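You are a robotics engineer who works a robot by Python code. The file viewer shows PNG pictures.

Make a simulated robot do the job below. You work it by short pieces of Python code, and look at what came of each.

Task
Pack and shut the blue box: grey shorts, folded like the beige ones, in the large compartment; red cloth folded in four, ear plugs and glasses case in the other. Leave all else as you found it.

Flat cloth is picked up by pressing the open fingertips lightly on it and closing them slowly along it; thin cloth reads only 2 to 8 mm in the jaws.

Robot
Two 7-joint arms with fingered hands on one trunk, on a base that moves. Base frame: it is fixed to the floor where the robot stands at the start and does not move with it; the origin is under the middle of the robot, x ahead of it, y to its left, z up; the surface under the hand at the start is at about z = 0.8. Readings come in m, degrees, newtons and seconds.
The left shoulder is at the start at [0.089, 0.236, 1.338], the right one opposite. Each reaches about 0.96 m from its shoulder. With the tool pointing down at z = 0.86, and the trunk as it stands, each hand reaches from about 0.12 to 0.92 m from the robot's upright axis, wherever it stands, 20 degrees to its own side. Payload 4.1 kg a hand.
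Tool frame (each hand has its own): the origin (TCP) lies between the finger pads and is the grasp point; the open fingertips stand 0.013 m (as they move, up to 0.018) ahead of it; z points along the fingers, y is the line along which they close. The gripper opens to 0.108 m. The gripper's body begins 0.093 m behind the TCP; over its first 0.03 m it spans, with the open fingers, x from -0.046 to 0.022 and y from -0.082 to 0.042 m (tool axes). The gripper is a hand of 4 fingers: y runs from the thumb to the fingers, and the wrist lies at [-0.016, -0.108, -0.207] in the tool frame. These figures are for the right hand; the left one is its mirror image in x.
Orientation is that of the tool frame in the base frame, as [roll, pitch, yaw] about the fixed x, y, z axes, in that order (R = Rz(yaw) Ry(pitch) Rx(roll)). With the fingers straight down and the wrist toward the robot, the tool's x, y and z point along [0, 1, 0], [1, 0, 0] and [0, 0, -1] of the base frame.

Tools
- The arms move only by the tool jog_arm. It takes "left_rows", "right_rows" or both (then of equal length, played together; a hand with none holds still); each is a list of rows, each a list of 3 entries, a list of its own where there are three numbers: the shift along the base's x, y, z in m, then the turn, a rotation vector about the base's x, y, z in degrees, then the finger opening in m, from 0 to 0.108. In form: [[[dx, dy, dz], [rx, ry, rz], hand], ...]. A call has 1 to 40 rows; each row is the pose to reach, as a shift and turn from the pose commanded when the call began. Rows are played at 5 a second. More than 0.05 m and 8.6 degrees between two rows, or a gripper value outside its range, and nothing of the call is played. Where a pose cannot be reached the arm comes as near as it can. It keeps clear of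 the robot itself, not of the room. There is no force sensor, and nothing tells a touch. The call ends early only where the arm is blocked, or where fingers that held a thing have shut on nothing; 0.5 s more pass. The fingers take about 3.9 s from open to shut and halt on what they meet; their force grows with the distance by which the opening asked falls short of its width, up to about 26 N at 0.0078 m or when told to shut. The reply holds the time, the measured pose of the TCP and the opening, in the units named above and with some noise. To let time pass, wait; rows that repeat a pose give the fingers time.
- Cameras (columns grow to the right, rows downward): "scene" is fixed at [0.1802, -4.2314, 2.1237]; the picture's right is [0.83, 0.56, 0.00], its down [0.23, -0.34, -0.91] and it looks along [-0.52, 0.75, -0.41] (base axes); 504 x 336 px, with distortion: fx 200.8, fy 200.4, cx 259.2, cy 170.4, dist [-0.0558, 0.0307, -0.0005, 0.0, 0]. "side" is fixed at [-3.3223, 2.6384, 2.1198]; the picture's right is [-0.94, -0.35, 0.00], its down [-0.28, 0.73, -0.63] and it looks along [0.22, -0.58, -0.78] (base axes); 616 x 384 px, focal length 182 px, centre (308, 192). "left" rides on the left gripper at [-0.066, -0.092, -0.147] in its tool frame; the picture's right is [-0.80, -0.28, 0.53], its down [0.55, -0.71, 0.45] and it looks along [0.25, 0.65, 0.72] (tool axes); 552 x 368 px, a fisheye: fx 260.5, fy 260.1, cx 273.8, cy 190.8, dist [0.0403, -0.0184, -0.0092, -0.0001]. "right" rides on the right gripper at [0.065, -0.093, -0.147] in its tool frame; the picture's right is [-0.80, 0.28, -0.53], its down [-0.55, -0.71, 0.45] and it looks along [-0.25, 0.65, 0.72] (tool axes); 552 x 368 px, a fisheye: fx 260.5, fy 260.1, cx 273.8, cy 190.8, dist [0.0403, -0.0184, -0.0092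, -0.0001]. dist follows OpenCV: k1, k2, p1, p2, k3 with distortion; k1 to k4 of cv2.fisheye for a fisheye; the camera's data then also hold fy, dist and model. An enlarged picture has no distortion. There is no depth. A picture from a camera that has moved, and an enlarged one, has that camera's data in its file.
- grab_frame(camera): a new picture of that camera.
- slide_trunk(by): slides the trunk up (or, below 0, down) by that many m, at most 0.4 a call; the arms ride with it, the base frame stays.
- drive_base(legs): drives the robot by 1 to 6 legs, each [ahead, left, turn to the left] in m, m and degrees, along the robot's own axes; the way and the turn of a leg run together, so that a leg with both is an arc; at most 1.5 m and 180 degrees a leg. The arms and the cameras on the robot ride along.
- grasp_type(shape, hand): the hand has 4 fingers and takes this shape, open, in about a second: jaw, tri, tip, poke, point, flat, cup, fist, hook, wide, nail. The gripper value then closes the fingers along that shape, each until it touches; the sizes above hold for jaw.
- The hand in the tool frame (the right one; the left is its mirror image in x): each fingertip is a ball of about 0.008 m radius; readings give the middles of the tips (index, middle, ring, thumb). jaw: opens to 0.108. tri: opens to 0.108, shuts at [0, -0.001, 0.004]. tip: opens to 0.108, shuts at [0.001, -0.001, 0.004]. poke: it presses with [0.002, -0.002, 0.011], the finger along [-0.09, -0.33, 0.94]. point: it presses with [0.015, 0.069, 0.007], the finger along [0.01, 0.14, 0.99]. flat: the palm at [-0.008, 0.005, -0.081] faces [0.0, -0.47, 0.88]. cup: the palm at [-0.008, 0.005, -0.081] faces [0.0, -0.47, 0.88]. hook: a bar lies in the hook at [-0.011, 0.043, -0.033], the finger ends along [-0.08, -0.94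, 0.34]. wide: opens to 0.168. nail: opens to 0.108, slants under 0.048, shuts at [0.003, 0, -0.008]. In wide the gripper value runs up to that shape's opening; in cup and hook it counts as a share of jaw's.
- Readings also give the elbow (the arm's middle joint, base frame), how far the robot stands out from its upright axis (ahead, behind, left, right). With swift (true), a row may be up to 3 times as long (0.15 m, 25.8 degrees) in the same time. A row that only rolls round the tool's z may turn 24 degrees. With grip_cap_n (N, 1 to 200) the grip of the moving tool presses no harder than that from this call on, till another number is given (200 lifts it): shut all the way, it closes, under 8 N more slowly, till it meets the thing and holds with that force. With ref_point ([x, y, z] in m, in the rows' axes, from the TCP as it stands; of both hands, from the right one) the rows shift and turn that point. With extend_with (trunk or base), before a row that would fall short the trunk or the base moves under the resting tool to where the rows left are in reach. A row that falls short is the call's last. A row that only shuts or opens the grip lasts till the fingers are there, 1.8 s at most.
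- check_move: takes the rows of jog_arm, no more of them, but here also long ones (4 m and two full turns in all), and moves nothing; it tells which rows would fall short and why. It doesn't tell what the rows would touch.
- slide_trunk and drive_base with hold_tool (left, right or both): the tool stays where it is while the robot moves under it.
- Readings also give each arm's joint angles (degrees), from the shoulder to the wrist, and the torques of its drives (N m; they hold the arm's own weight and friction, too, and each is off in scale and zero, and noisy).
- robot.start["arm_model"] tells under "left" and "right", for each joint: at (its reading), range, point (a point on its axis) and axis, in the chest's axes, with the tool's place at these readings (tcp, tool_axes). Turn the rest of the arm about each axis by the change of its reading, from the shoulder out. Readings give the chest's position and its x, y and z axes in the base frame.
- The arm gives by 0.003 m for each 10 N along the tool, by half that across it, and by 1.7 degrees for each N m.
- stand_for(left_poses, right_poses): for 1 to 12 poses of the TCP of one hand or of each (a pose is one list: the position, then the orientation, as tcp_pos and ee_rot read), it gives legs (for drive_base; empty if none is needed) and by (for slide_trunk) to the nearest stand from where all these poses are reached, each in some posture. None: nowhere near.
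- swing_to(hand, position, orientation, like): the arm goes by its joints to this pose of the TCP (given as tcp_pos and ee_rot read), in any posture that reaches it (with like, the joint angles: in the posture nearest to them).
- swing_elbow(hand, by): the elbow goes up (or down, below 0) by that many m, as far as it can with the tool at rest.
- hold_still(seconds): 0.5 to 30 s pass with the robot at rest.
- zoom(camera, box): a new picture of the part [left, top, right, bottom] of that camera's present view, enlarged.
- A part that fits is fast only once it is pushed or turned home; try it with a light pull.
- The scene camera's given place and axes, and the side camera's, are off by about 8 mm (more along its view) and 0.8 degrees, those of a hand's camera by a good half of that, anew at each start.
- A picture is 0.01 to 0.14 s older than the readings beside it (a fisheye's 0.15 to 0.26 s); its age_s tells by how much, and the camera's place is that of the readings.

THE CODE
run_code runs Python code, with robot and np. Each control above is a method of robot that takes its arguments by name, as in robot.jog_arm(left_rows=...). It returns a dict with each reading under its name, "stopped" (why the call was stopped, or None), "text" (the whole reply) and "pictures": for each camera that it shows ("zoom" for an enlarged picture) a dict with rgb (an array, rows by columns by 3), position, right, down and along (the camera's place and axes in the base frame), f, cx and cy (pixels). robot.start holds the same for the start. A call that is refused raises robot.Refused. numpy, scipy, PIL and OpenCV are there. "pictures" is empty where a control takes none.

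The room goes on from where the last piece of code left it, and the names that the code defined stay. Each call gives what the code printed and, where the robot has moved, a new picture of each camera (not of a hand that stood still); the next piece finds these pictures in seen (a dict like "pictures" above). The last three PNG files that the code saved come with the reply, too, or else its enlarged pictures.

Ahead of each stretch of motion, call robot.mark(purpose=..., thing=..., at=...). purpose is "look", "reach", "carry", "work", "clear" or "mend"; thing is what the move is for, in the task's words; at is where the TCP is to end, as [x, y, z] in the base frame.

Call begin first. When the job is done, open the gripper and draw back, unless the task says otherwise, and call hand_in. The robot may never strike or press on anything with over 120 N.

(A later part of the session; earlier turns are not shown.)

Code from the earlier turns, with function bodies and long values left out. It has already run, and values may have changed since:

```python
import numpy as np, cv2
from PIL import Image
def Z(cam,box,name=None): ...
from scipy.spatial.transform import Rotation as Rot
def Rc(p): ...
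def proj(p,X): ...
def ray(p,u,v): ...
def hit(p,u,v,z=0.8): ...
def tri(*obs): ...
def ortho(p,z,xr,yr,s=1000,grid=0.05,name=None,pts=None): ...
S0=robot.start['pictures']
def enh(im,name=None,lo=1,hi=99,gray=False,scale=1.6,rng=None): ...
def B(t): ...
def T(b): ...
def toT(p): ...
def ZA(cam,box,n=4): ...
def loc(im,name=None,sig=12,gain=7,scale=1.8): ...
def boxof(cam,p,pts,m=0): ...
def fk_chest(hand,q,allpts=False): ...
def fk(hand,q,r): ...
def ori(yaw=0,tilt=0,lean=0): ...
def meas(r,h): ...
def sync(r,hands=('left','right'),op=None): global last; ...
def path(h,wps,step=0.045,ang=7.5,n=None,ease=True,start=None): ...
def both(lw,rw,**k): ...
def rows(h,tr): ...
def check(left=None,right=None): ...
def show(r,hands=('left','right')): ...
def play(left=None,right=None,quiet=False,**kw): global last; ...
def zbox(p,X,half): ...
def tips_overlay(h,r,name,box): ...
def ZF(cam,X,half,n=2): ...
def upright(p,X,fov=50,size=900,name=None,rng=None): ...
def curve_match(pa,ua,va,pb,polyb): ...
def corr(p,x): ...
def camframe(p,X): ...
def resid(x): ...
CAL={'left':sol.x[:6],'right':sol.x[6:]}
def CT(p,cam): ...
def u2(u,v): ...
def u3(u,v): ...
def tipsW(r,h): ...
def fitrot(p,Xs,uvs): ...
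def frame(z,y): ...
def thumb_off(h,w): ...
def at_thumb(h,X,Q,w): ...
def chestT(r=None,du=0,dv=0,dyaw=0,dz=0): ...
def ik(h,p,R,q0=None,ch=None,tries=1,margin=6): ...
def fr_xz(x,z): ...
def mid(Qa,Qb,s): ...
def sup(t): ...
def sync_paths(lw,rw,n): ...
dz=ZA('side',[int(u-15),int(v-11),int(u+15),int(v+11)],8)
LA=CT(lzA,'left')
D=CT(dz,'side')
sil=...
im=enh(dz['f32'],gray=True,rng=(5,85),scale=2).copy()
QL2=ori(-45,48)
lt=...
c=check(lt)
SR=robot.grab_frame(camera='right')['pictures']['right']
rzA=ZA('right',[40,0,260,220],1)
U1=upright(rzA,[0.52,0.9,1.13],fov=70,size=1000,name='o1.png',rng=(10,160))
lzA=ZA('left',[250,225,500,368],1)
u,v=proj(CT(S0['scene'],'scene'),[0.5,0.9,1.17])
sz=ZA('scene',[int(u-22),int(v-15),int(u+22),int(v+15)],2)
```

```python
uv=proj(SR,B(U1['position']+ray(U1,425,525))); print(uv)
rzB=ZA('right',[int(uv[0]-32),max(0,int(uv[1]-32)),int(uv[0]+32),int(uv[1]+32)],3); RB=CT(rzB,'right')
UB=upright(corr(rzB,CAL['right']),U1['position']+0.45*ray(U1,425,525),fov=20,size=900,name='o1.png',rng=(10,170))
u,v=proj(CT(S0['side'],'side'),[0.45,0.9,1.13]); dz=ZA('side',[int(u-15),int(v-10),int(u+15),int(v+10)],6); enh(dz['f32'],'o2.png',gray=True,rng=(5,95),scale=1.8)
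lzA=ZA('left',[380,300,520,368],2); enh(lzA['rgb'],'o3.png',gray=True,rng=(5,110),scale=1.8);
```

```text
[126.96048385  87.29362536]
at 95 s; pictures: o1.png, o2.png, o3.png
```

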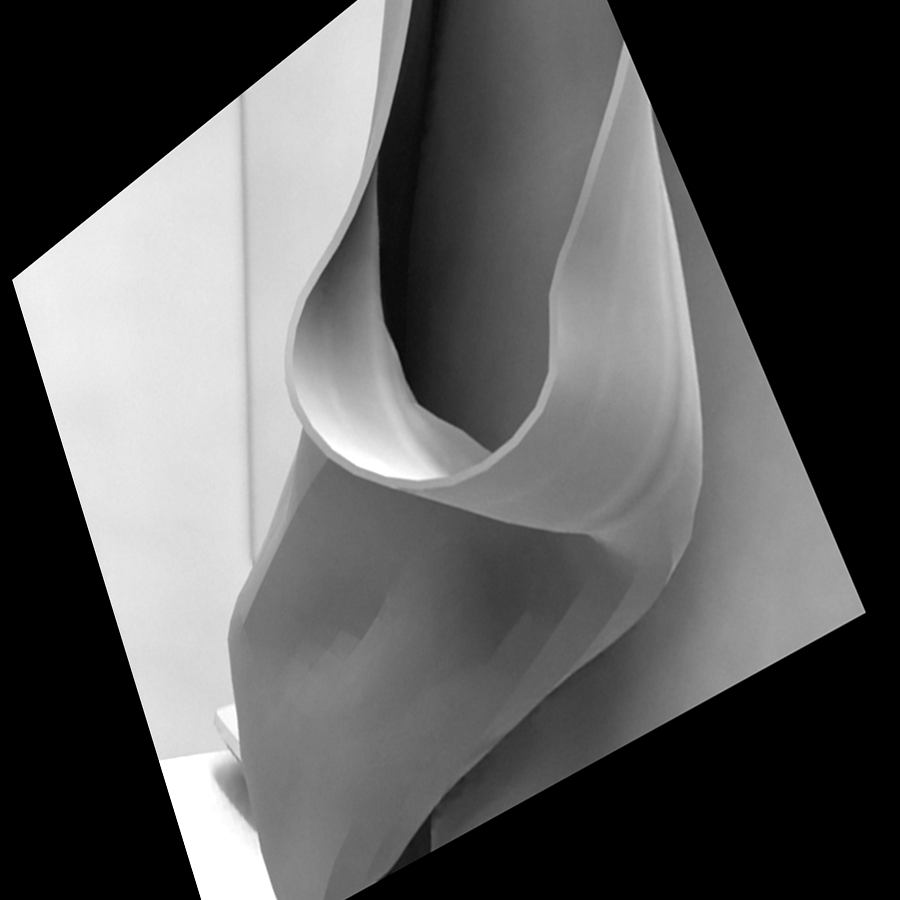

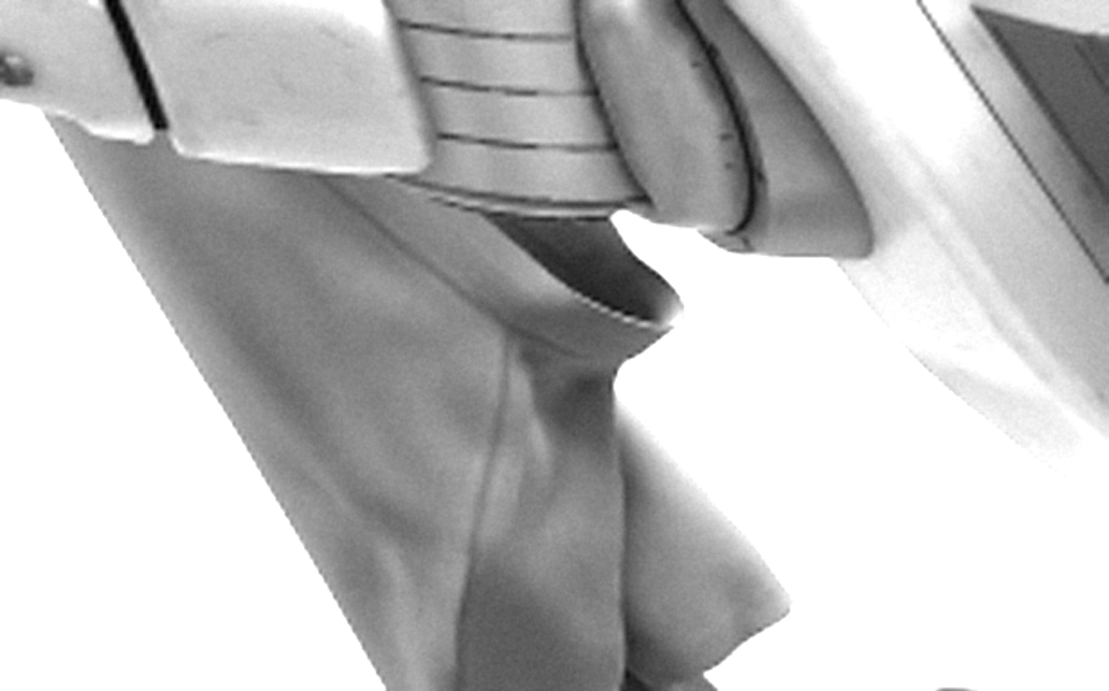

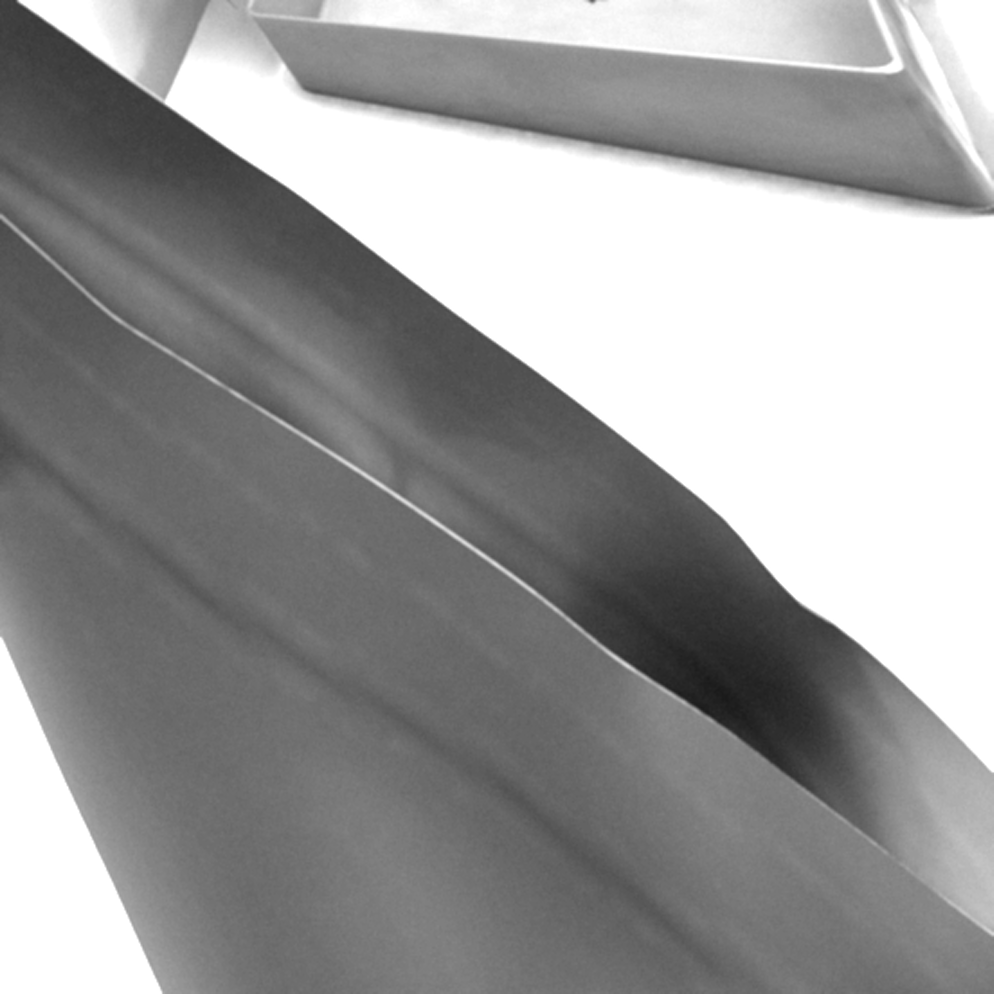

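```python
D=CT(dz,'side')
rimR=np.array([(408,0),(395,70),(378,150),(350,225),(305,290),(289,350),(297,400),(330,450),(380,478),(425,486),(475,472),(520,440),(550,375),(553,295),(590,170),(625,55)])
for q in [(485,215),(520,252),(555,285),(600,309),(640,321),(665,324),(682,310),(660,278),(630,250),(610,215)]:
    out=[]
    for i in range(len(rimR)-1):
        X,res,qq=curve_match(D,q[0]/1.8,q[1]/1.8,UB,rimR[i:i+2])
        if res<0.0015: out.append((X.round(3).tolist(),qq.round().tolist()))
    print(q,out)
lzC=ZA('left',[250,225,500,368],2); LC=CT(lzC,'left')
U1=upright(corr(rzA,CAL['right']),[0.52,0.9,1.13],fov=70,size=1000)
stripR=np.array([(447,0),(432,110),(415,230),(404,320),(401,410),(392,460),(372,500)])
for q in [(300,552),(400,640),(510,738),(600,792),(700,852),(800,912),(900,975),(1000,1040),(1085,1100)]:
    X,res,qq=curve_match(LC,q[0]/2,q[1]/2,U1,stripR); print(q,X,res,qq.round(),np.linalg.norm(X-meas(last,'left')[0]).round(3))
```

```text
(485, 215) [([0.458, 0.889, 1.192], [404.0, 20.0]), ([0.489, 0.879, 1.184], [621.0, 67.0])]
(520, 252) [([0.454, 0.888, 1.176], [382.0, 132.0]), ([0.454, 0.888, 1.174], [378.0, 150.0]), ([0.483, 0.878, 1.168], [588.0, 176.0]), ([0.484, 0.878, 1.169], [590.0, 170.0])]
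(555, 285) [([0.448, 0.886, 1.162], [350.0, 225.0]), ([0.447, 0.886, 1.161], [344.0, 233.0]), ([0.478, 0.876, 1.154], [559.0, 276.0])]
(600, 309) [([0.437, 0.879, 1.15], [296.0, 324.0]), ([0.472, 0.867, 1.141], [550.0, 375.0]), ([0.472, 0.867, 1.141], [550.0, 375.0])]
(640, 321) [([0.432, 0.868, 1.142], [296.0, 396.0]), ([0.433, 0.868, 1.142], [297.0, 400.0]), ([0.463, 0.858, 1.135], [520.0, 440.0]), ([0.463, 0.858, 1.135], [520.0, 440.0])]
(665, 324) [([0.433, 0.859, 1.138], [323.0, 440.0]), ([0.434, 0.858, 1.137], [330.0, 450.0]), ([0.453, 0.852, 1.133], [474.0, 472.0]), ([0.453, 0.852, 1.133], [478.0, 470.0])]
(682, 310) [([0.428, 0.85, 1.142], [316.0, 428.0]), ([0.43, 0.849, 1.141], [330.0, 450.0]), ([0.448, 0.843, 1.137], [474.0, 472.0]), ([0.45, 0.842, 1.137], [488.0, 463.0])]
(660, 278) [([0.426, 0.85, 1.157], [296.0, 322.0]), ([0.458, 0.839, 1.15], [550.0, 375.0]), ([0.458, 0.839, 1.15], [550.0, 373.0])]
(630, 250) [([0.434, 0.851, 1.169], [350.0, 225.0]), ([0.434, 0.851, 1.169], [348.0, 228.0]), ([0.461, 0.842, 1.163], [560.0, 273.0])]
(610, 215) [([0.437, 0.847, 1.183], [383.0, 125.0]), ([0.463, 0.838, 1.177], [590.0, 170.0]), ([0.463, 0.838, 1.177], [591.0, 167.0])]
(300, 552) [0.5104 0.9456 1.3954] 0.0002 [444.  23.] 0.081
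(400, 640) [0.5037 0.9409 1.3705] 0.0003 [438.  68.] 0.106
(510, 738) [0.4967 0.9363 1.3441] 0.0003 [431. 116.] 0.133
(600, 792) [0.4905 0.9295 1.3265] 0.0003 [427. 147.] 0.152
(700, 852) [0.4838 0.9221 1.3076] 0.0002 [422. 181.] 0.173
(800, 912) [0.4773 0.915  1.2892] 0.0002 [417. 215.] 0.193
(900, 975) [0.4712 0.9081 1.2702] 0.0001 [412. 251.] 0.214
(1000, 1040) [0.4654 0.9018 1.2522] 0.0 [408. 285.] 0.233
(1085, 1100) [0.4608 0.8972 1.2369] 0.0001 [405. 315.] 0.25
at 95 s; pictures: 213_zoom.png, 214_zoom.png
```

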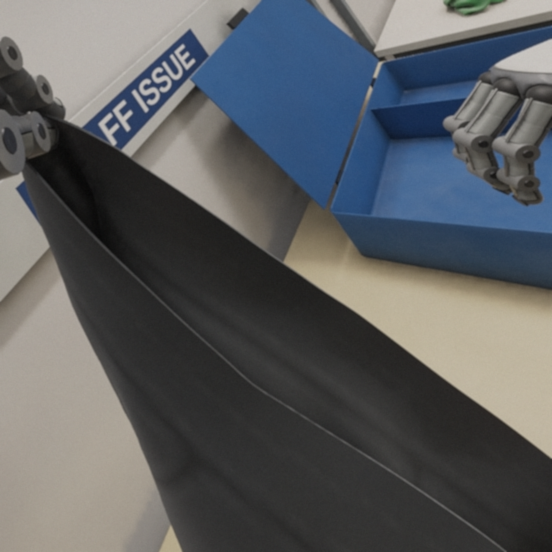

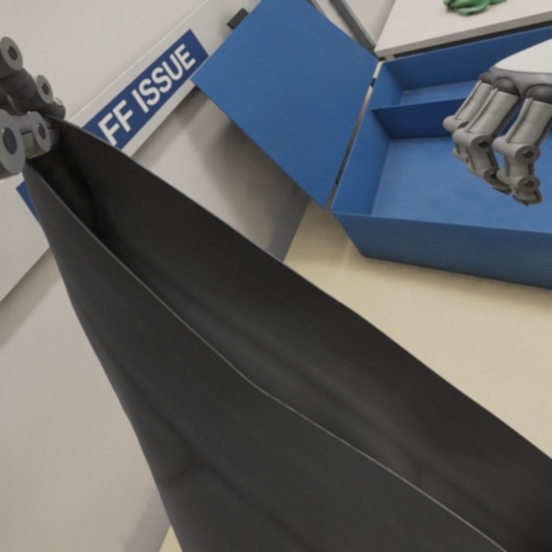

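```python
QL3=ori(15,48)
zR=np.array([np.cos(np.radians(75)),np.sin(np.radians(75)),-0.35]); yR=np.array([np.cos(np.radians(-15)),np.sin(np.radians(-15)),0.12])
QH=frame(zR,yR); G1=np.array([0.545,0.86,1.18]); pre=G1-0.135*QH[:,2]
print('wrist',pre+QH@[-0.016,-0.108,-0.207],'cam',pre+QH@[0.065,-0.093,-0.147])
print(ik('right',pre,QH),ik('right',G1,QH))
lt,rt=both([((0.54,0.94,1.47),QL3,0)],[(pre,QH,0.04)],ang=6.5)
c=check(lt,rt); print(len(lt))
```

```text
wrist [0.35713688 0.56655683 1.26650175] cam [0.38441155 0.64598152 1.32424091]
(array([ 28.,  31., -29., 131.,  20., -56., 101.]), np.float64(0.0), np.float64(0.0), array([0.19, 0.37, 1.05])) (array([ 33.,  15., -39., 115.,   5., -53., 103.]), np.float64(0.0), np.float64(0.0), array([0.21, 0.48, 1.03]))
CHECK every row is in reach
left fingertips at the last pose, as now bent (base frame): [[0.659, 0.858, 1.472], [0.651, 0.877, 1.469], [0.645, 0.894, 1.471], [0.649, 0.865, 1.467]]
right fingertips at the last pose, as now bent (base frame): [[0.629, 0.664, 1.236], [0.629, 0.658, 1.218], [0.627, 0.649, 1.202], [0.567, 0.682, 1.218]]
12
at 95 s; pictures: scene, side
```

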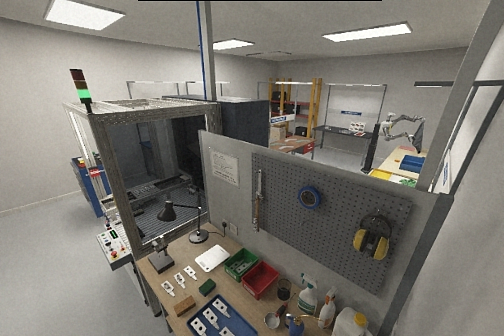

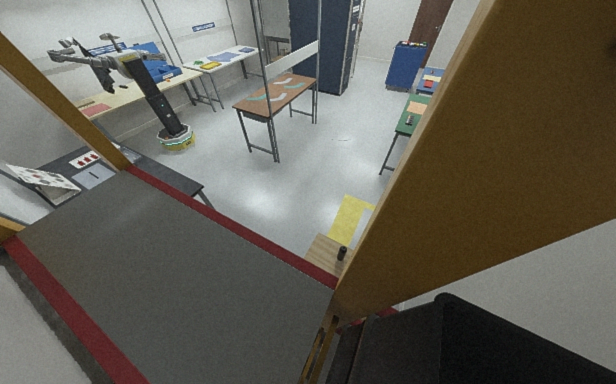

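```python
robot.mark(purpose='reach',thing='grey shorts',at=B(G1).tolist())
r=play(lt,rt)
```

```text
left T [0.5382 0.9394 1.4712] err [-0.0018 -0.0006  0.0012] rot err 0.4 w 0.0 q [107.8, 65.4, -83.0, 133.1, 30.3, -100.5, 101.8] tq [19.13, 4.35, 9.64, -2.83, -1.77, -0.36, 0.03] elbow [0.25 1.23 1.52]
right T [0.5107 0.7361 1.2248] err [-0.0013 -0.0008  0.0002] rot err 0.2 w 0.0407 q [26.7, 25.9, -24.9, 132.7, 21.2, -60.7, 94.7] tq [17.15, 6.88, 5.76, 6.54, -1.32, 1.65, -0.08] elbow [0.18 0.4  1.03]
t 98.5 stopped None
at 99 s; pictures: scene, right, left, side
```

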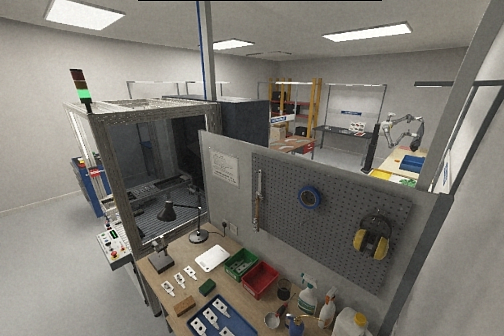

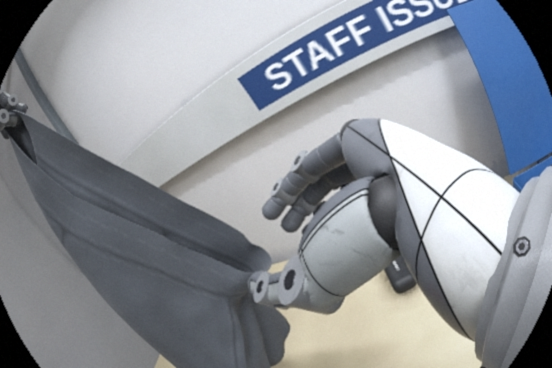

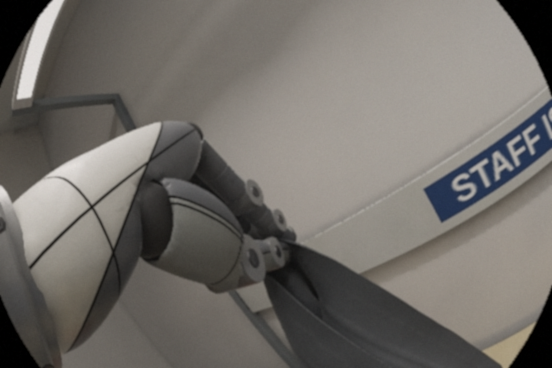

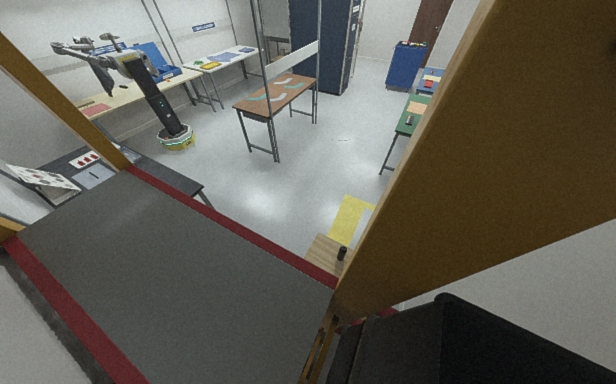

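```python
SR=robot.grab_frame(camera='right')['pictures']['right']
rzA=ZA('right',zbox(SR,[0.54,0.86,1.17],70),2); RA=CT(rzA,'right'); enh(rzA['rgb'],'o1.png',gray=True,rng=(10,170),scale=1.8)
u,v=proj(CT(S0['scene'],'scene'),[0.53,0.82,1.2]); sz=ZA('scene',[int(u-10),int(v-7),int(u+10),int(v+7)],5); enh(sz['f32'],'o2.png',gray=True,rng=(5,130),scale=2)
u,v=proj(CT(S0['side'],'side'),[0.53,0.86,1.16]); dz=ZA('side',[int(u-15),int(v-10),int(u+15),int(v+10)],5); enh(dz['f32'],'o3.png',gray=True,rng=(5,95),scale=1.8);
```

```text
at 100 s; pictures: o1.png, o2.png, o3.png
```

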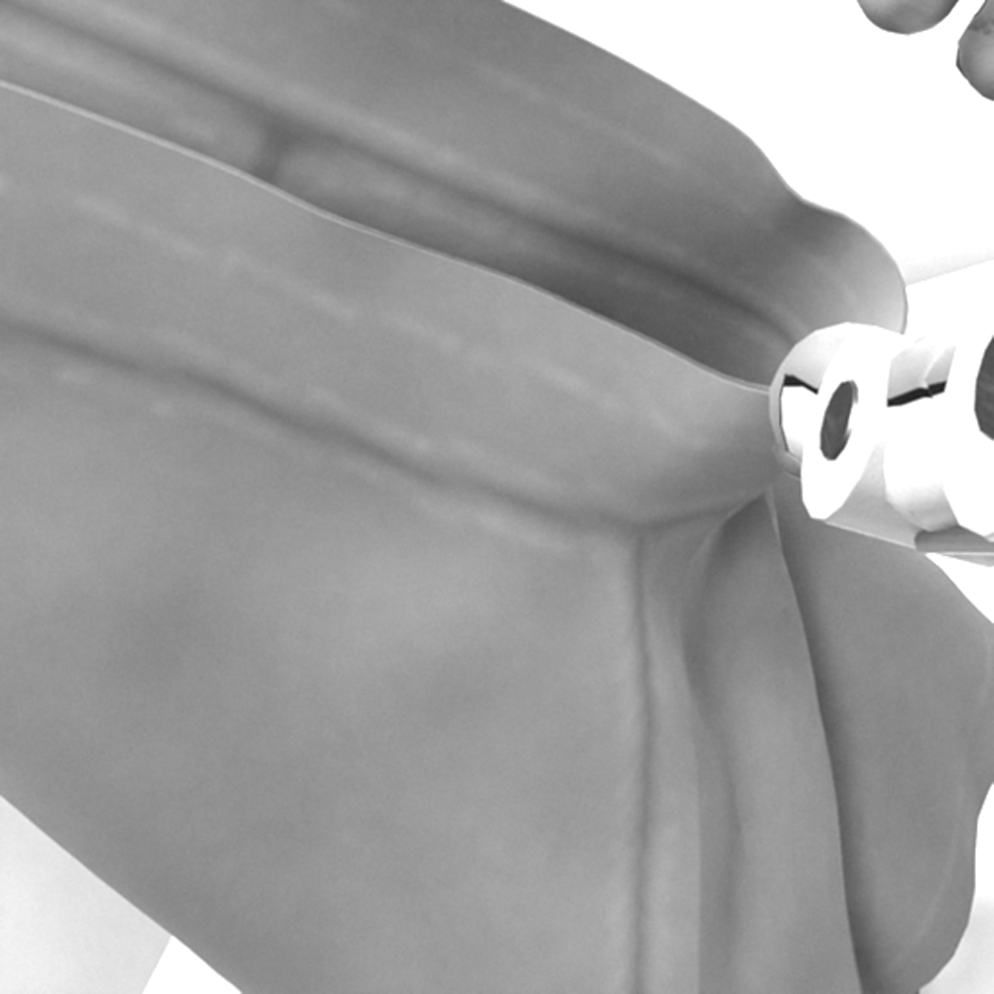

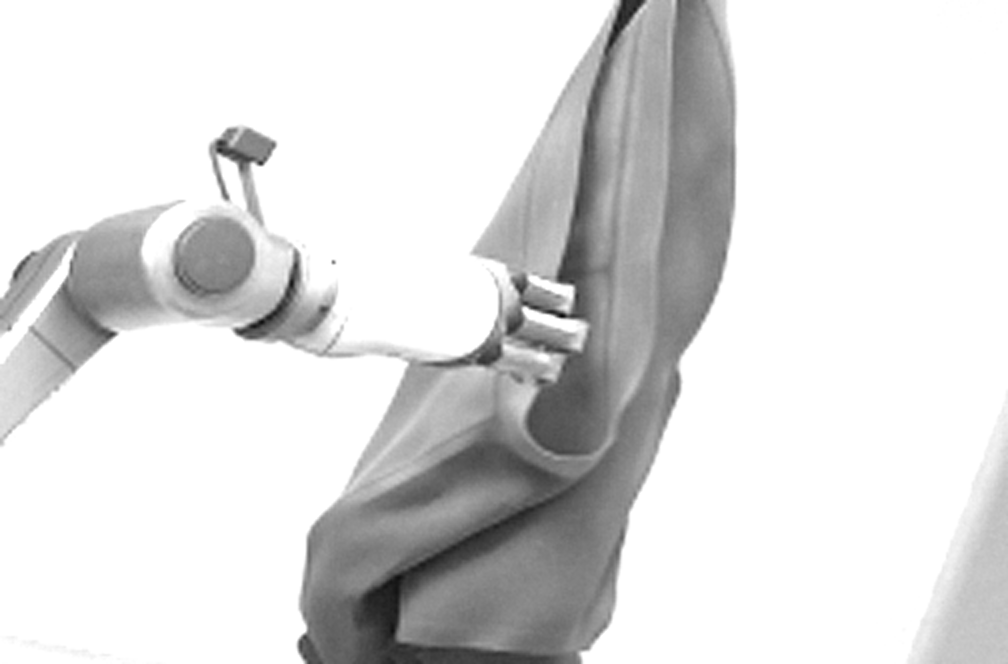

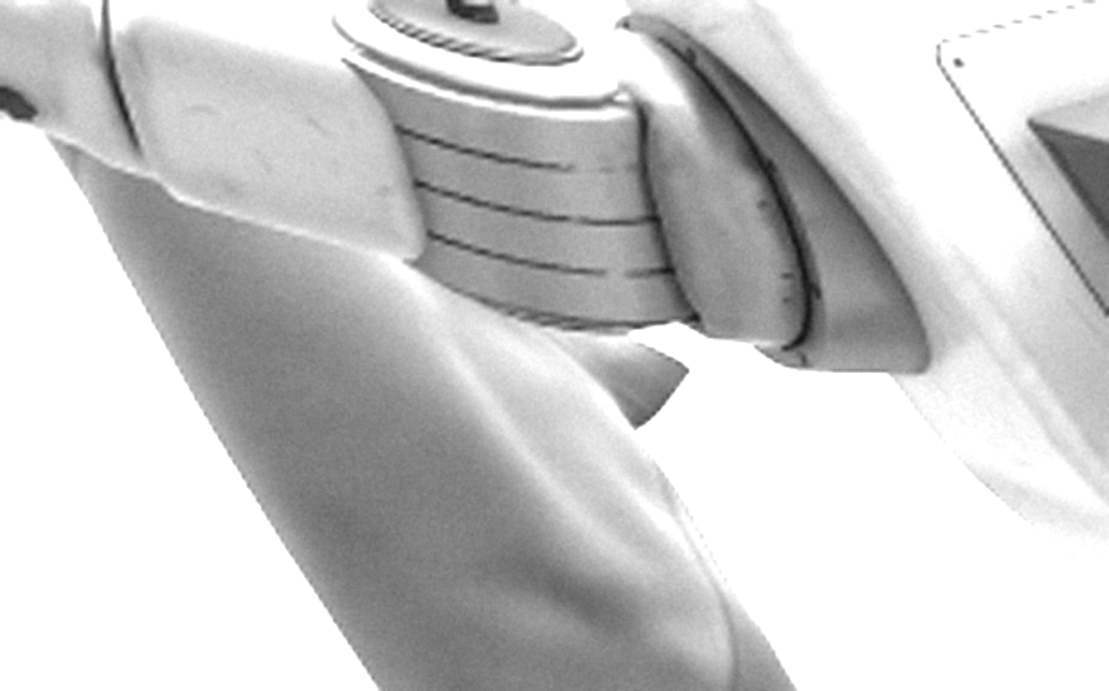

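```python
SC=CT(sz,'scene')
pT,R=meas(last,'right'); print('cam in scene',proj(SC,RA['position'])*2)
print('seam junction',tri((RA,640/1.8,527/1.8),(SC,497/2,415/2)))
print('far centre',tri((RA,272/1.8,122/1.8),(SC,612/2,270/2)))
edgeS=np.array([(610,40),(590,110),(580,190),(565,265),(548,340),(535,395),(527,425),(540,452)])/2
for q in [(0,82),(150,138),(300,203),(450,258),(550,295),(650,340),(720,374),(765,388)]:
    X,res,qq=curve_match(RA,q[0]/1.8,q[1]/1.8,SC,edgeS); print('edge',q,X,res,(qq*2).round(),np.linalg.norm(X-meas(last,'left')[0]).round(3))
bandS=np.array([(535,160),(524,255),(505,370),(497,415)])/2
for q in [(0,322),(200,382),(400,465),(550,512)]:
    X,res,qq=curve_match(RA,q[0]/1.8,q[1]/1.8,SC,bandS); print('band',q,X,res,(qq*2).round())
farS=np.array([(675,0),(668,170),(655,300),(640,380),(612,430),(600,452)])/2
for q in [(510,0),(650,75),(750,140),(800,200),(870,235),(905,290)]:
    X,res,qq=curve_match(RA,q[0]/1.8,q[1]/1.8,SC,farS); print('far',q,X,res,(qq*2).round())
Lp=meas(last,'left')[0]; Rz=Rot.from_euler('z',60,degrees=True).as_matrix()
for X in [(0.458,0.889,1.192),(0.448,0.886,1.162),(0.44,0.85,1.135),(0.463,0.838,1.177)]: print((Lp+Rz@(np.array(X)-Lp)).round(3))
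```

```text
cam in scene [268.69826676 159.97699331]
seam junction (array([0.5298, 0.8554, 1.147 ]), array([0.0011, 0.0011]))
far centre (array([0.5624, 0.8841, 1.2436]), array([0.0024, 0.0024]))
edge (0, 82) [0.5331 0.8844 1.2873] 0.0002 [580. 192.] 0.192
edge (150, 138) [0.5358 0.8732 1.265 ] 0.0001 [572. 230.] 0.217
edge (300, 203) [0.5385 0.8629 1.2405] 0.0003 [564. 271.] 0.243
edge (450, 258) [0.5411 0.8496 1.216 ] 0.0 [554. 313.] 0.271
edge (550, 295) [0.5428 0.8402 1.1994] 0.0001 [548. 341.] 0.289
edge (650, 340) [0.5445 0.8321 1.18  ] 0.0 [540. 374.] 0.31
edge (720, 374) [0.5458 0.8267 1.1654] 0.0 [534. 398.] 0.326
edge (765, 388) [0.5462 0.8212 1.1584] 0.0001 [531. 410.] 0.334
band (0, 322) [0.5123 0.9028 1.2565] 0.0001 [527. 231.]
band (200, 382) [0.5175 0.8888 1.2264] 0.0003 [520. 282.]
band (400, 465) [0.5224 0.8773 1.1899] 0.0003 [510. 341.]
band (550, 512) [0.5265 0.8646 1.1629] 0.0001 [502. 386.]
far (510, 0) [0.5887 0.8419 1.2357] 0.0004 [655. 297.]
far (650, 75) [0.5925 0.8313 1.2053] 0.0001 [646. 347.]
far (750, 140) [0.5941 0.8242 1.1799] 0.0001 [635. 389.]
far (800, 200) [0.5912 0.8223 1.1629] 0.0001 [621. 415.]
far (870, 235) [0.5889 0.8123 1.1493] 0.0 [608. 438.]
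far (905, 290) [0.5858 0.8116 1.1378] 0.0027 [600. 452.]
[0.542 0.845 1.192]
[0.539 0.835 1.162]
[0.567 0.81  1.135]
[0.588 0.824 1.177]
at 100 s; pictures: none, as the robot has not moved
```

```python
QH2=fr_xz([-0.1,0.45,0.89],[-0.17,0.90,-0.40]); G1=np.array([0.534,0.853,1.183])
rt=path('right',[(G1-0.06*QH2[:,2],QH2,0.037),(G1,QH2,0.037)],step=0.022,ang=7)
c=check(right=rt)
if 'every row' in c['text']:
    robot.mark(purpose='reach',thing='grey shorts',at=B(G1).tolist())
    r=play(right=rt)
    rzB=ZA('right',[175,165,345,345],1); enh(rzB['rgb'],'o1.png',gray=True,rng=(10,190),scale=1.8)
    u,v=proj(CT(S0['scene'],'scene'),[0.53,0.84,1.19]); sz=ZA('scene',[int(u-8),int(v-5),int(u+8),int(v+5)],3); enh(sz['f32'],'o2.png',gray=True,rng=(5,180),scale=1.8)
```

```text
CHECK every row is in reach
right fingertips at the last pose, as now bent (base frame): [[0.66, 0.79, 1.191], [0.66, 0.783, 1.173], [0.662, 0.773, 1.158], [0.604, 0.781, 1.18]]
right T [0.5325 0.8529 1.1835] err [-0.0015 -0.0001  0.0005] rot err 0.2 w 0.0361 q [41.3, 26.7, -35.0, 114.3, 49.4, -50.0, 79.8] tq [22.53, 6.02, 7.39, 6.98, -1.29, 1.7, 0.0] elbow [0.26 0.41 1.09]
t 102.3 stopped None
at 103 s; pictures: scene, right, side, o1.png, o2.png
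```

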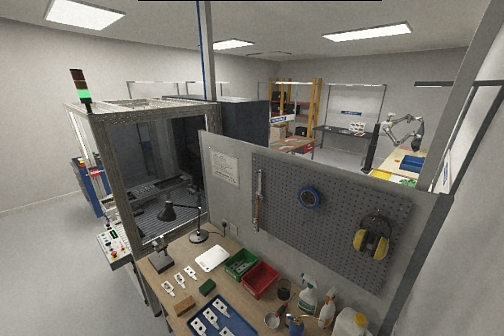

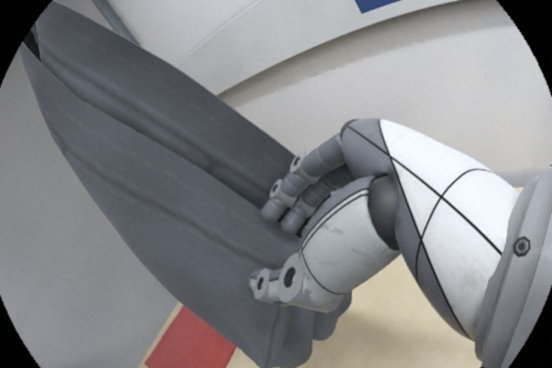

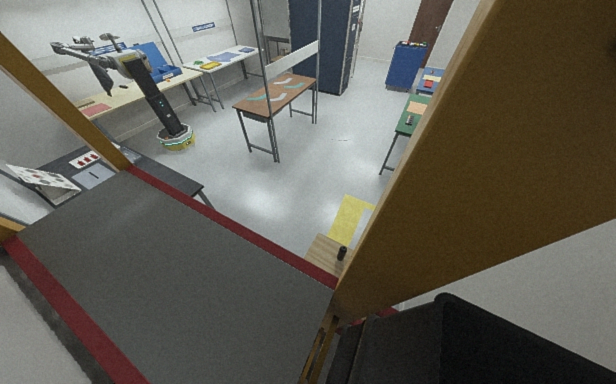

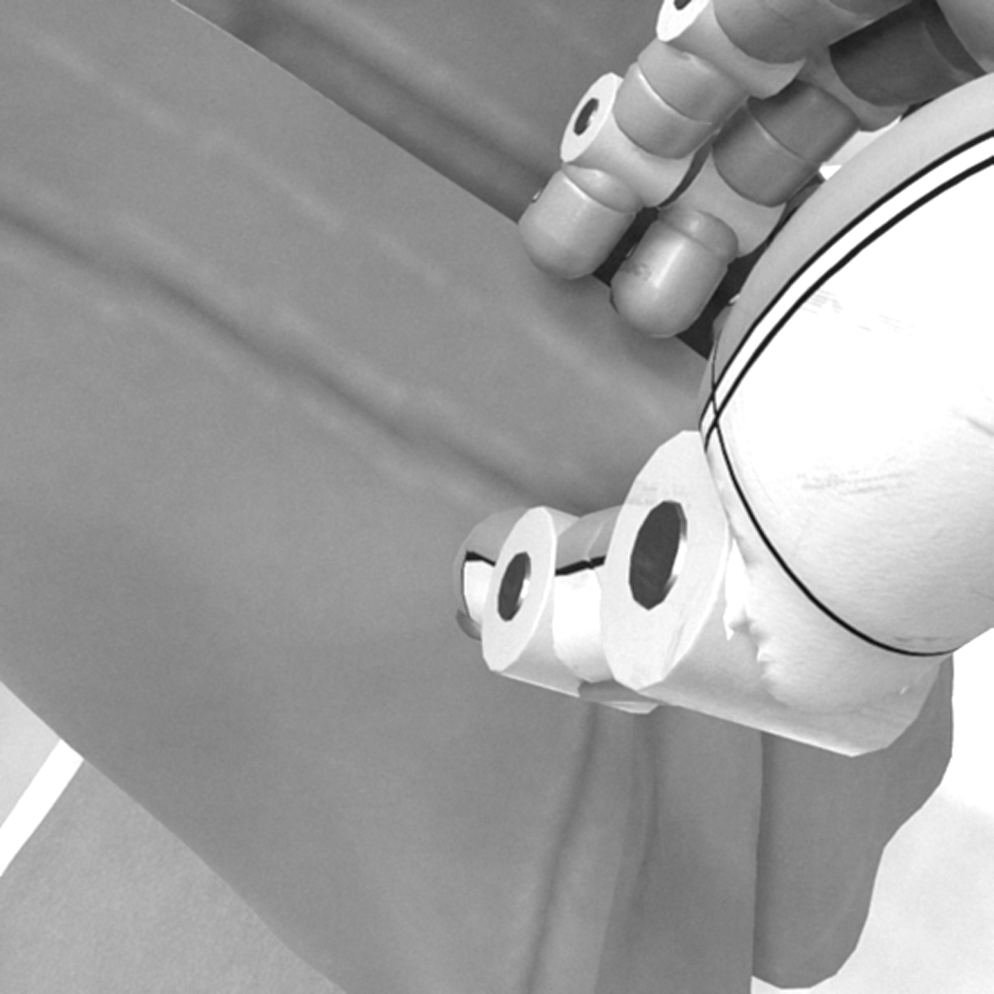

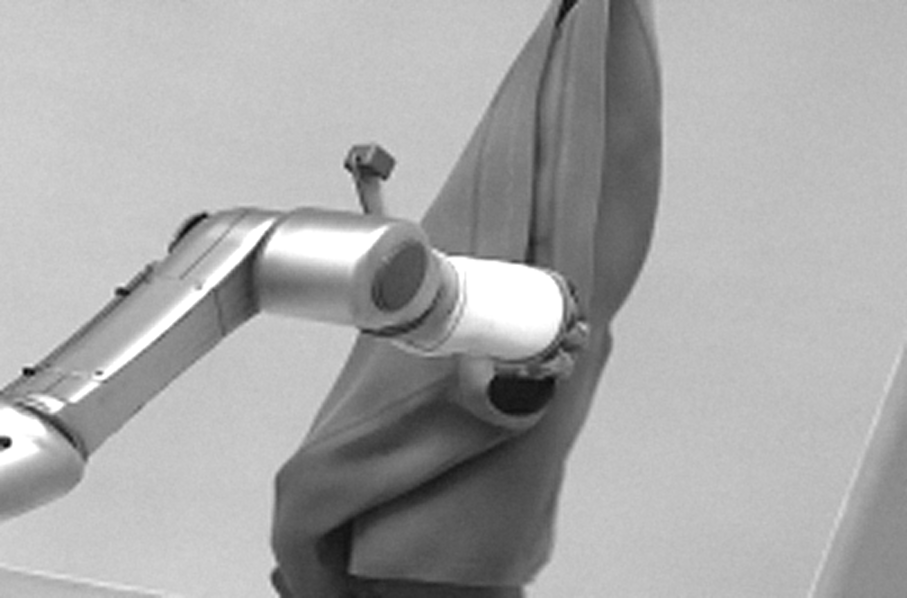

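```python
rzB=ZA('right',[150,130,345,345],2); RB=CT(rzB,'right'); im=enh(rzB['rgb'],gray=True,rng=(30,150),scale=1.8).copy()
old=np.array([[0.5331,0.8844,1.2873],[0.5358,0.8732,1.265],[0.5385,0.8629,1.2405],[0.5411,0.8496,1.216],[0.5428,0.8402,1.1994],[0.5445,0.8321,1.18],[0.5298,0.8554,1.147],[0.5624,0.8841,1.2436],[0.5175,0.8888,1.2264],[0.5224,0.8773,1.1899],[0.5887,0.8419,1.2357]])
for a_ in proj(RB,old)*1.8: cv2.circle(im,(int(a_[0]),int(a_[1])),5,(255,0,0),-1)
Image.fromarray(im).save('o1.png'); print(RA['position'],RB['position'])
SC2=CT(sz,'scene'); im=enh(sz['f32'],gray=True,rng=(5,180),scale=1.8).copy()
for a_ in proj(SC2,old)*1.8: cv2.circle(im,(int(a_[0]),int(a_[1])),3,(255,0,0),-1)
for a_ in proj(SC2,np.vstack([T(tipsW(last,'right')),RB['position']]))*1.8: cv2.circle(im,(int(a_[0]),int(a_[1])),4,(0,255,0),-1)
Image.fromarray(im).save('o2.png')
```

```text
[0.3841149  0.6449371  1.32481065] [0.46146714 0.72747285 1.30066583]
at 107 s; pictures: o1.png, o2.png
```

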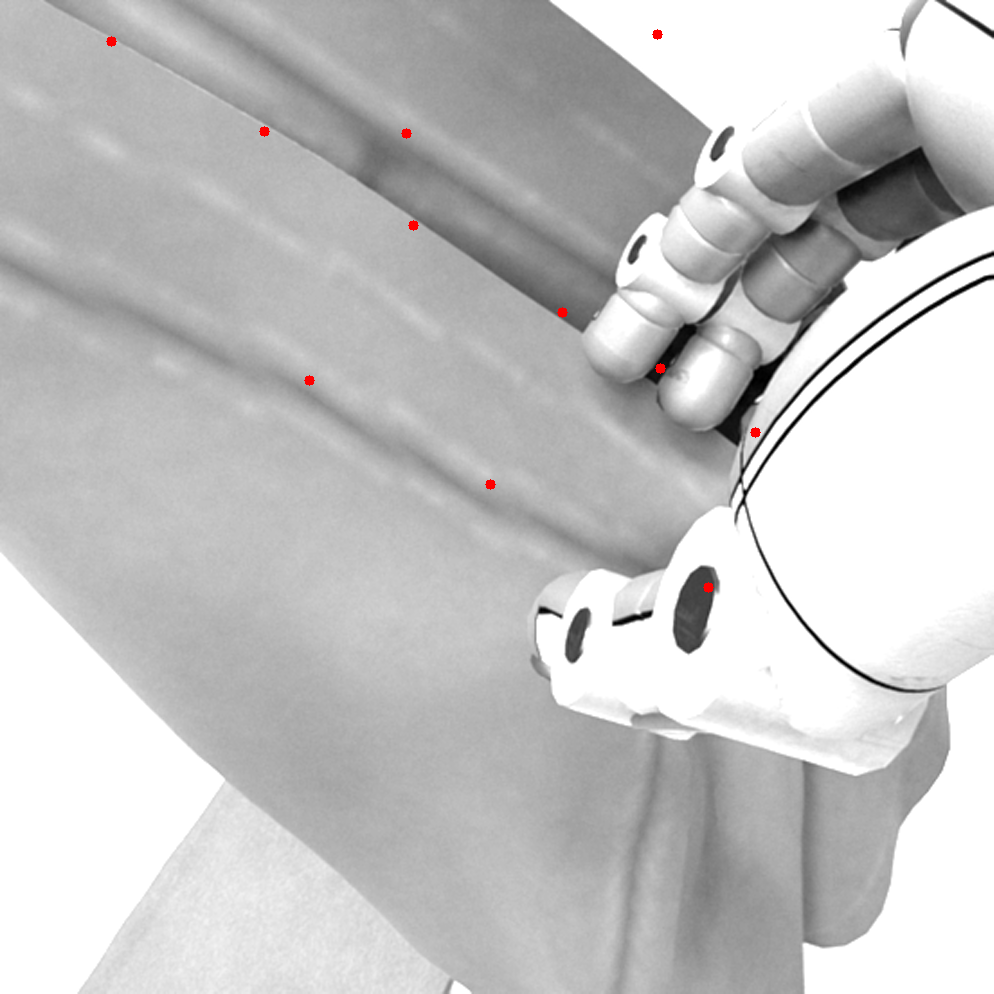

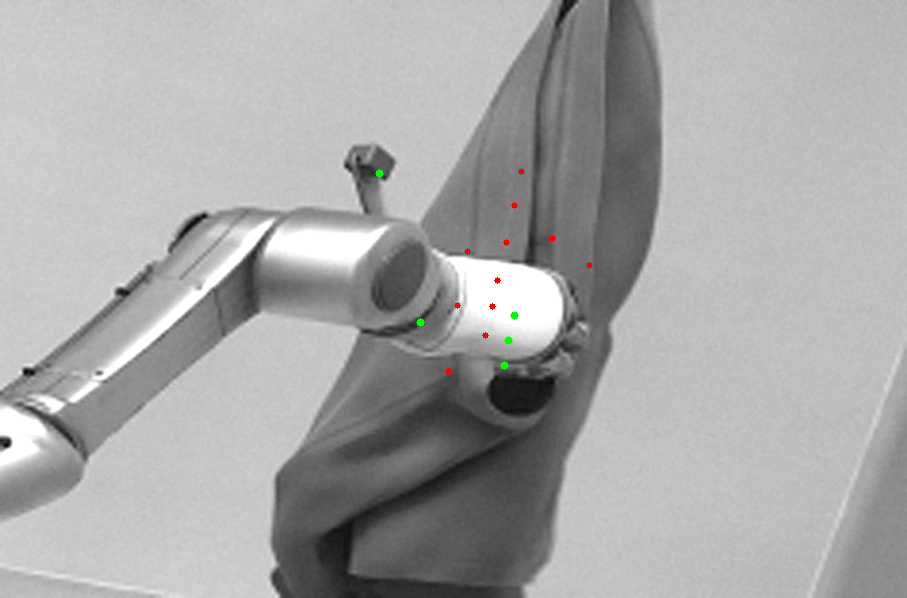

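```python
pT,R=meas(last,'right')
edgeS=np.array([(545,80),(536,170),(533,205),(529,245),(527,262)])/1.8
for q in [(110,35),(265,125),(415,220),(560,318)]:
    X,res,qq=curve_match(RB,q[0]/1.8,q[1]/1.8,SC2,edgeS); print('edge',q,X,res,((X-pT)@R).round(3))
robot.mark(purpose='mend',thing='grey shorts',at=B(G1+0.012*QH2[:,1]).tolist())
Pb=G1-0.035*QH2[:,2]+0.010*QH2[:,1]
r=play(right=path('right',[(Pb,QH2,0.037)],step=0.015))
```

```text
edge (110, 35) [0.5409 0.9    1.2867] 0.0001 [0.112 0.018 0.   ]
edge (265, 125) [0.5463 0.892  1.2611] 0.0 [0.085 0.022 0.002]
edge (415, 220) [0.552  0.8847 1.2313] 0.0 [0.055 0.026 0.006]
edge (560, 318) [0.5476 0.8534 1.2223] 0.0103 [ 0.035  0.015 -0.017]
right T [0.5486 0.8224 1.1978] err [-0.0012 -0.001   0.0007] rot err 0.4 w 0.0361 q [42.7, 30.6, -32.6, 113.4, 55.8, -49.4, 77.1] tq [23.69, 7.16, 7.1, 6.72, -1.28, 1.75, -0.03] elbow [0.26 0.39 1.1 ]
t 108.1 stopped None
at 108 s; pictures: scene, right, side
```

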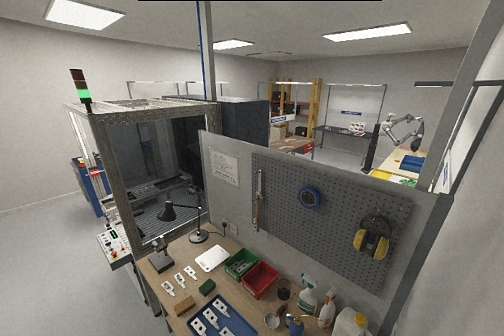

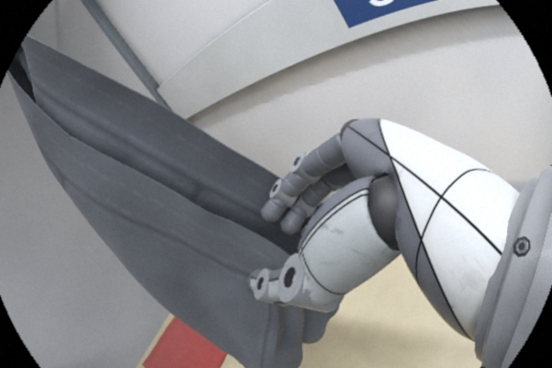

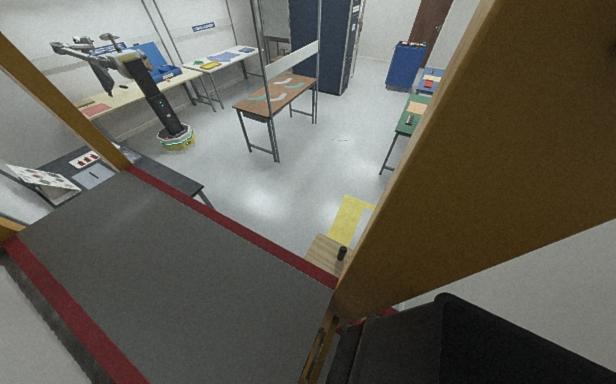

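```python
rzB=ZA('right',[150,130,345,345],2); RB=CT(rzB,'right'); im=enh(rzB['rgb'],gray=True,rng=(30,150),scale=1.8).copy()
for a_ in proj(RB,old)*1.8: cv2.circle(im,(int(a_[0]),int(a_[1])),5,(255,0,0),-1)
Image.fromarray(im).save('o1.png')
u,v=proj(CT(S0['scene'],'scene'),[0.53,0.84,1.19]); sz=ZA('scene',[int(u-8),int(v-5),int(u+8),int(v+5)],4)
SC2=CT(sz,'scene'); im=enh(sz['f32'],gray=True,rng=(5,180),scale=1.8).copy()
for a_ in proj(SC2,old)*1.8: cv2.circle(im,(int(a_[0]),int(a_[1])),3,(255,0,0),-1)
for a_ in proj(SC2,np.vstack([T(tipsW(last,'right')),RB['position']]))*1.8: cv2.circle(im,(int(a_[0]),int(a_[1])),4,(0,255,0),-1)
Image.fromarray(im).save('o2.png')
```

```text
at 110 s; pictures: o1.png, o2.png
```

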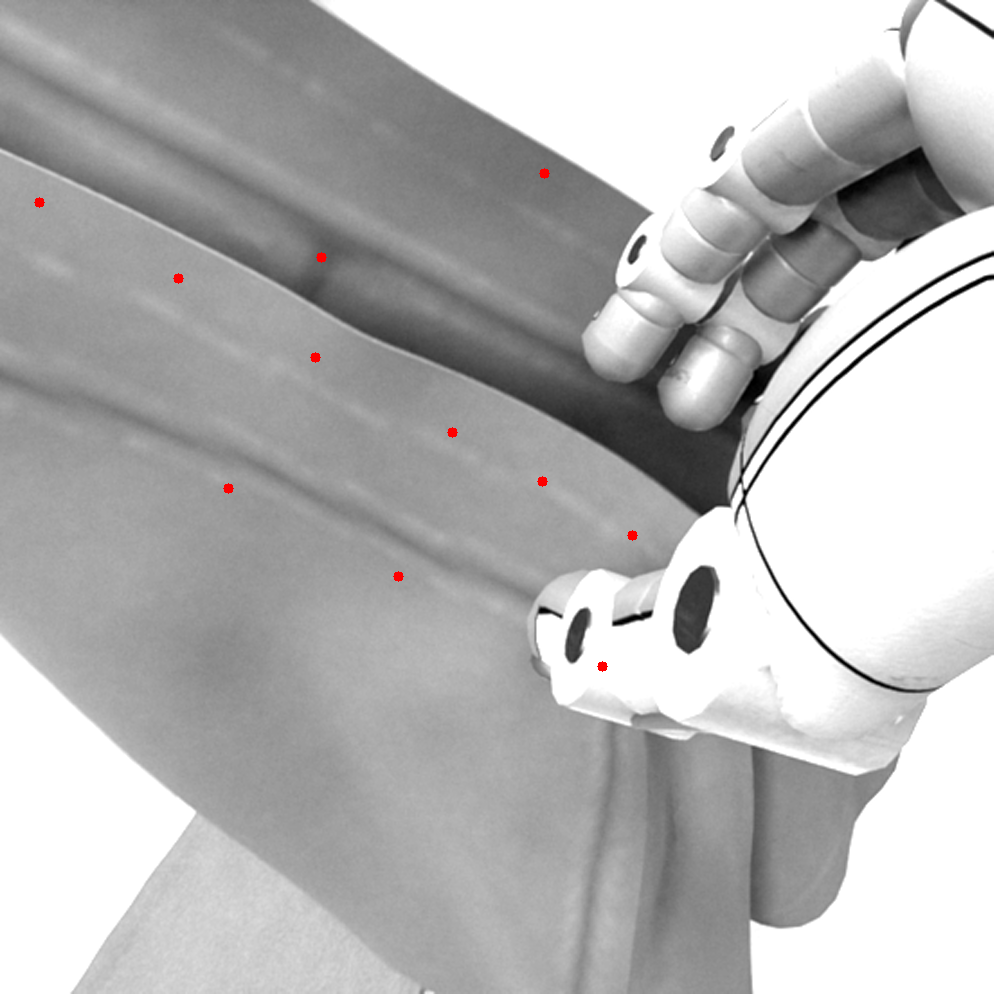

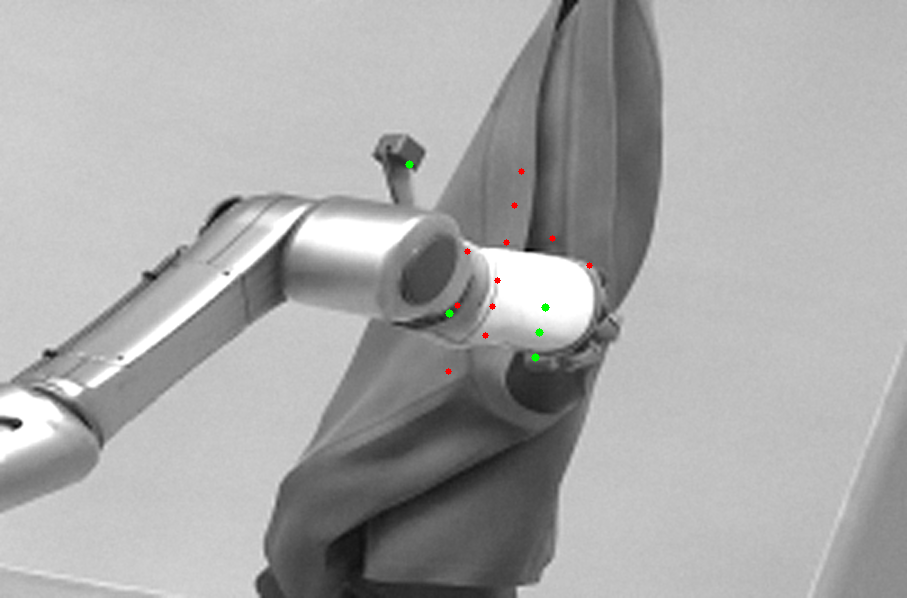

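```python
pT,R=meas(last,'right')
edgeS=np.array([(547,80),(539,150),(535,205),(528,248),(519,305),(510,360),(505,380)])/1.8
for q in [(0,150),(200,245),(375,340),(500,390),(600,445),(690,508)]:
    X,res,qq=curve_match(RB,q[0]/1.8,q[1]/1.8,SC2,edgeS); print('edge',q,X,res,((X-pT)@R).round(3))
bandS=np.array([(490,130),(478,225),(472,300),(470,375)])/1.8
for q in [(150,425),(300,490),(450,560),(530,592)]:
    X,res,qq=curve_match(RB,q[0]/1.8,q[1]/1.8,SC2,bandS); print('band',q,X,res,((X-pT)@R).round(3))
farS=np.array([(612,0),(614,170),(610,260),(600,340),(585,395)])/1.8
for q in [(320,0),(480,115),(630,195)]:
    X,res,qq=curve_match(RB,q[0]/1.8,q[1]/1.8,SC2,farS); print('far',q,X,res,((X-pT)@R).round(3))
rzC=ZA('right',[150,130,345,345],2); im=enh(rzC['rgb'],gray=True,rng=(30,150),scale=1.8).copy()
for a_ in proj(RB,old)*1.8: cv2.circle(im,(int(a_[0]),int(a_[1])),5,(255,0,0),-1)
Image.fromarray(im).save('o1.png')
```

```text
edge (0, 150) [0.54   0.8995 1.2956] 0.0002 [0.12  0.007 0.032]
edge (200, 245) [0.5473 0.8856 1.2628] 0.0001 [0.084 0.011 0.031]
edge (375, 340) [0.5525 0.8713 1.229 ] 0.0 [0.047 0.013 0.031]
edge (500, 390) [0.556  0.8536 1.2094] 0.0 [0.022 0.013 0.022]
edge (600, 445) [0.5593 0.8443 1.1878] 0.0001 [-0.002  0.015  0.022]
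edge (690, 508) [0.5629 0.8399 1.1603] 0.0 [-0.029  0.017  0.028]
band (150, 425) [0.5191 0.896  1.2437] 0.0002 [ 0.073 -0.015  0.053]
band (300, 490) [0.5251 0.8857 1.2154] 0.0 [ 0.043 -0.011  0.054]
band (450, 560) [0.5336 0.883  1.1764] 0.0 [ 0.005 -0.004  0.066]
band (530, 592) [0.5388 0.8781 1.1555] 0.0001 [-0.016  0.     0.069]
far (320, 0) [0.5881 0.8629 1.2834] 0.0 [ 0.091  0.047 -0.004]
far (480, 115) [0.5965 0.857  1.2476] 0.0003 [0.055 0.054 0.004]
far (630, 195) [0.6029 0.8413 1.2167] 0.0002 [0.02  0.057 0.001]
at 111 s; pictures: o1.png
```

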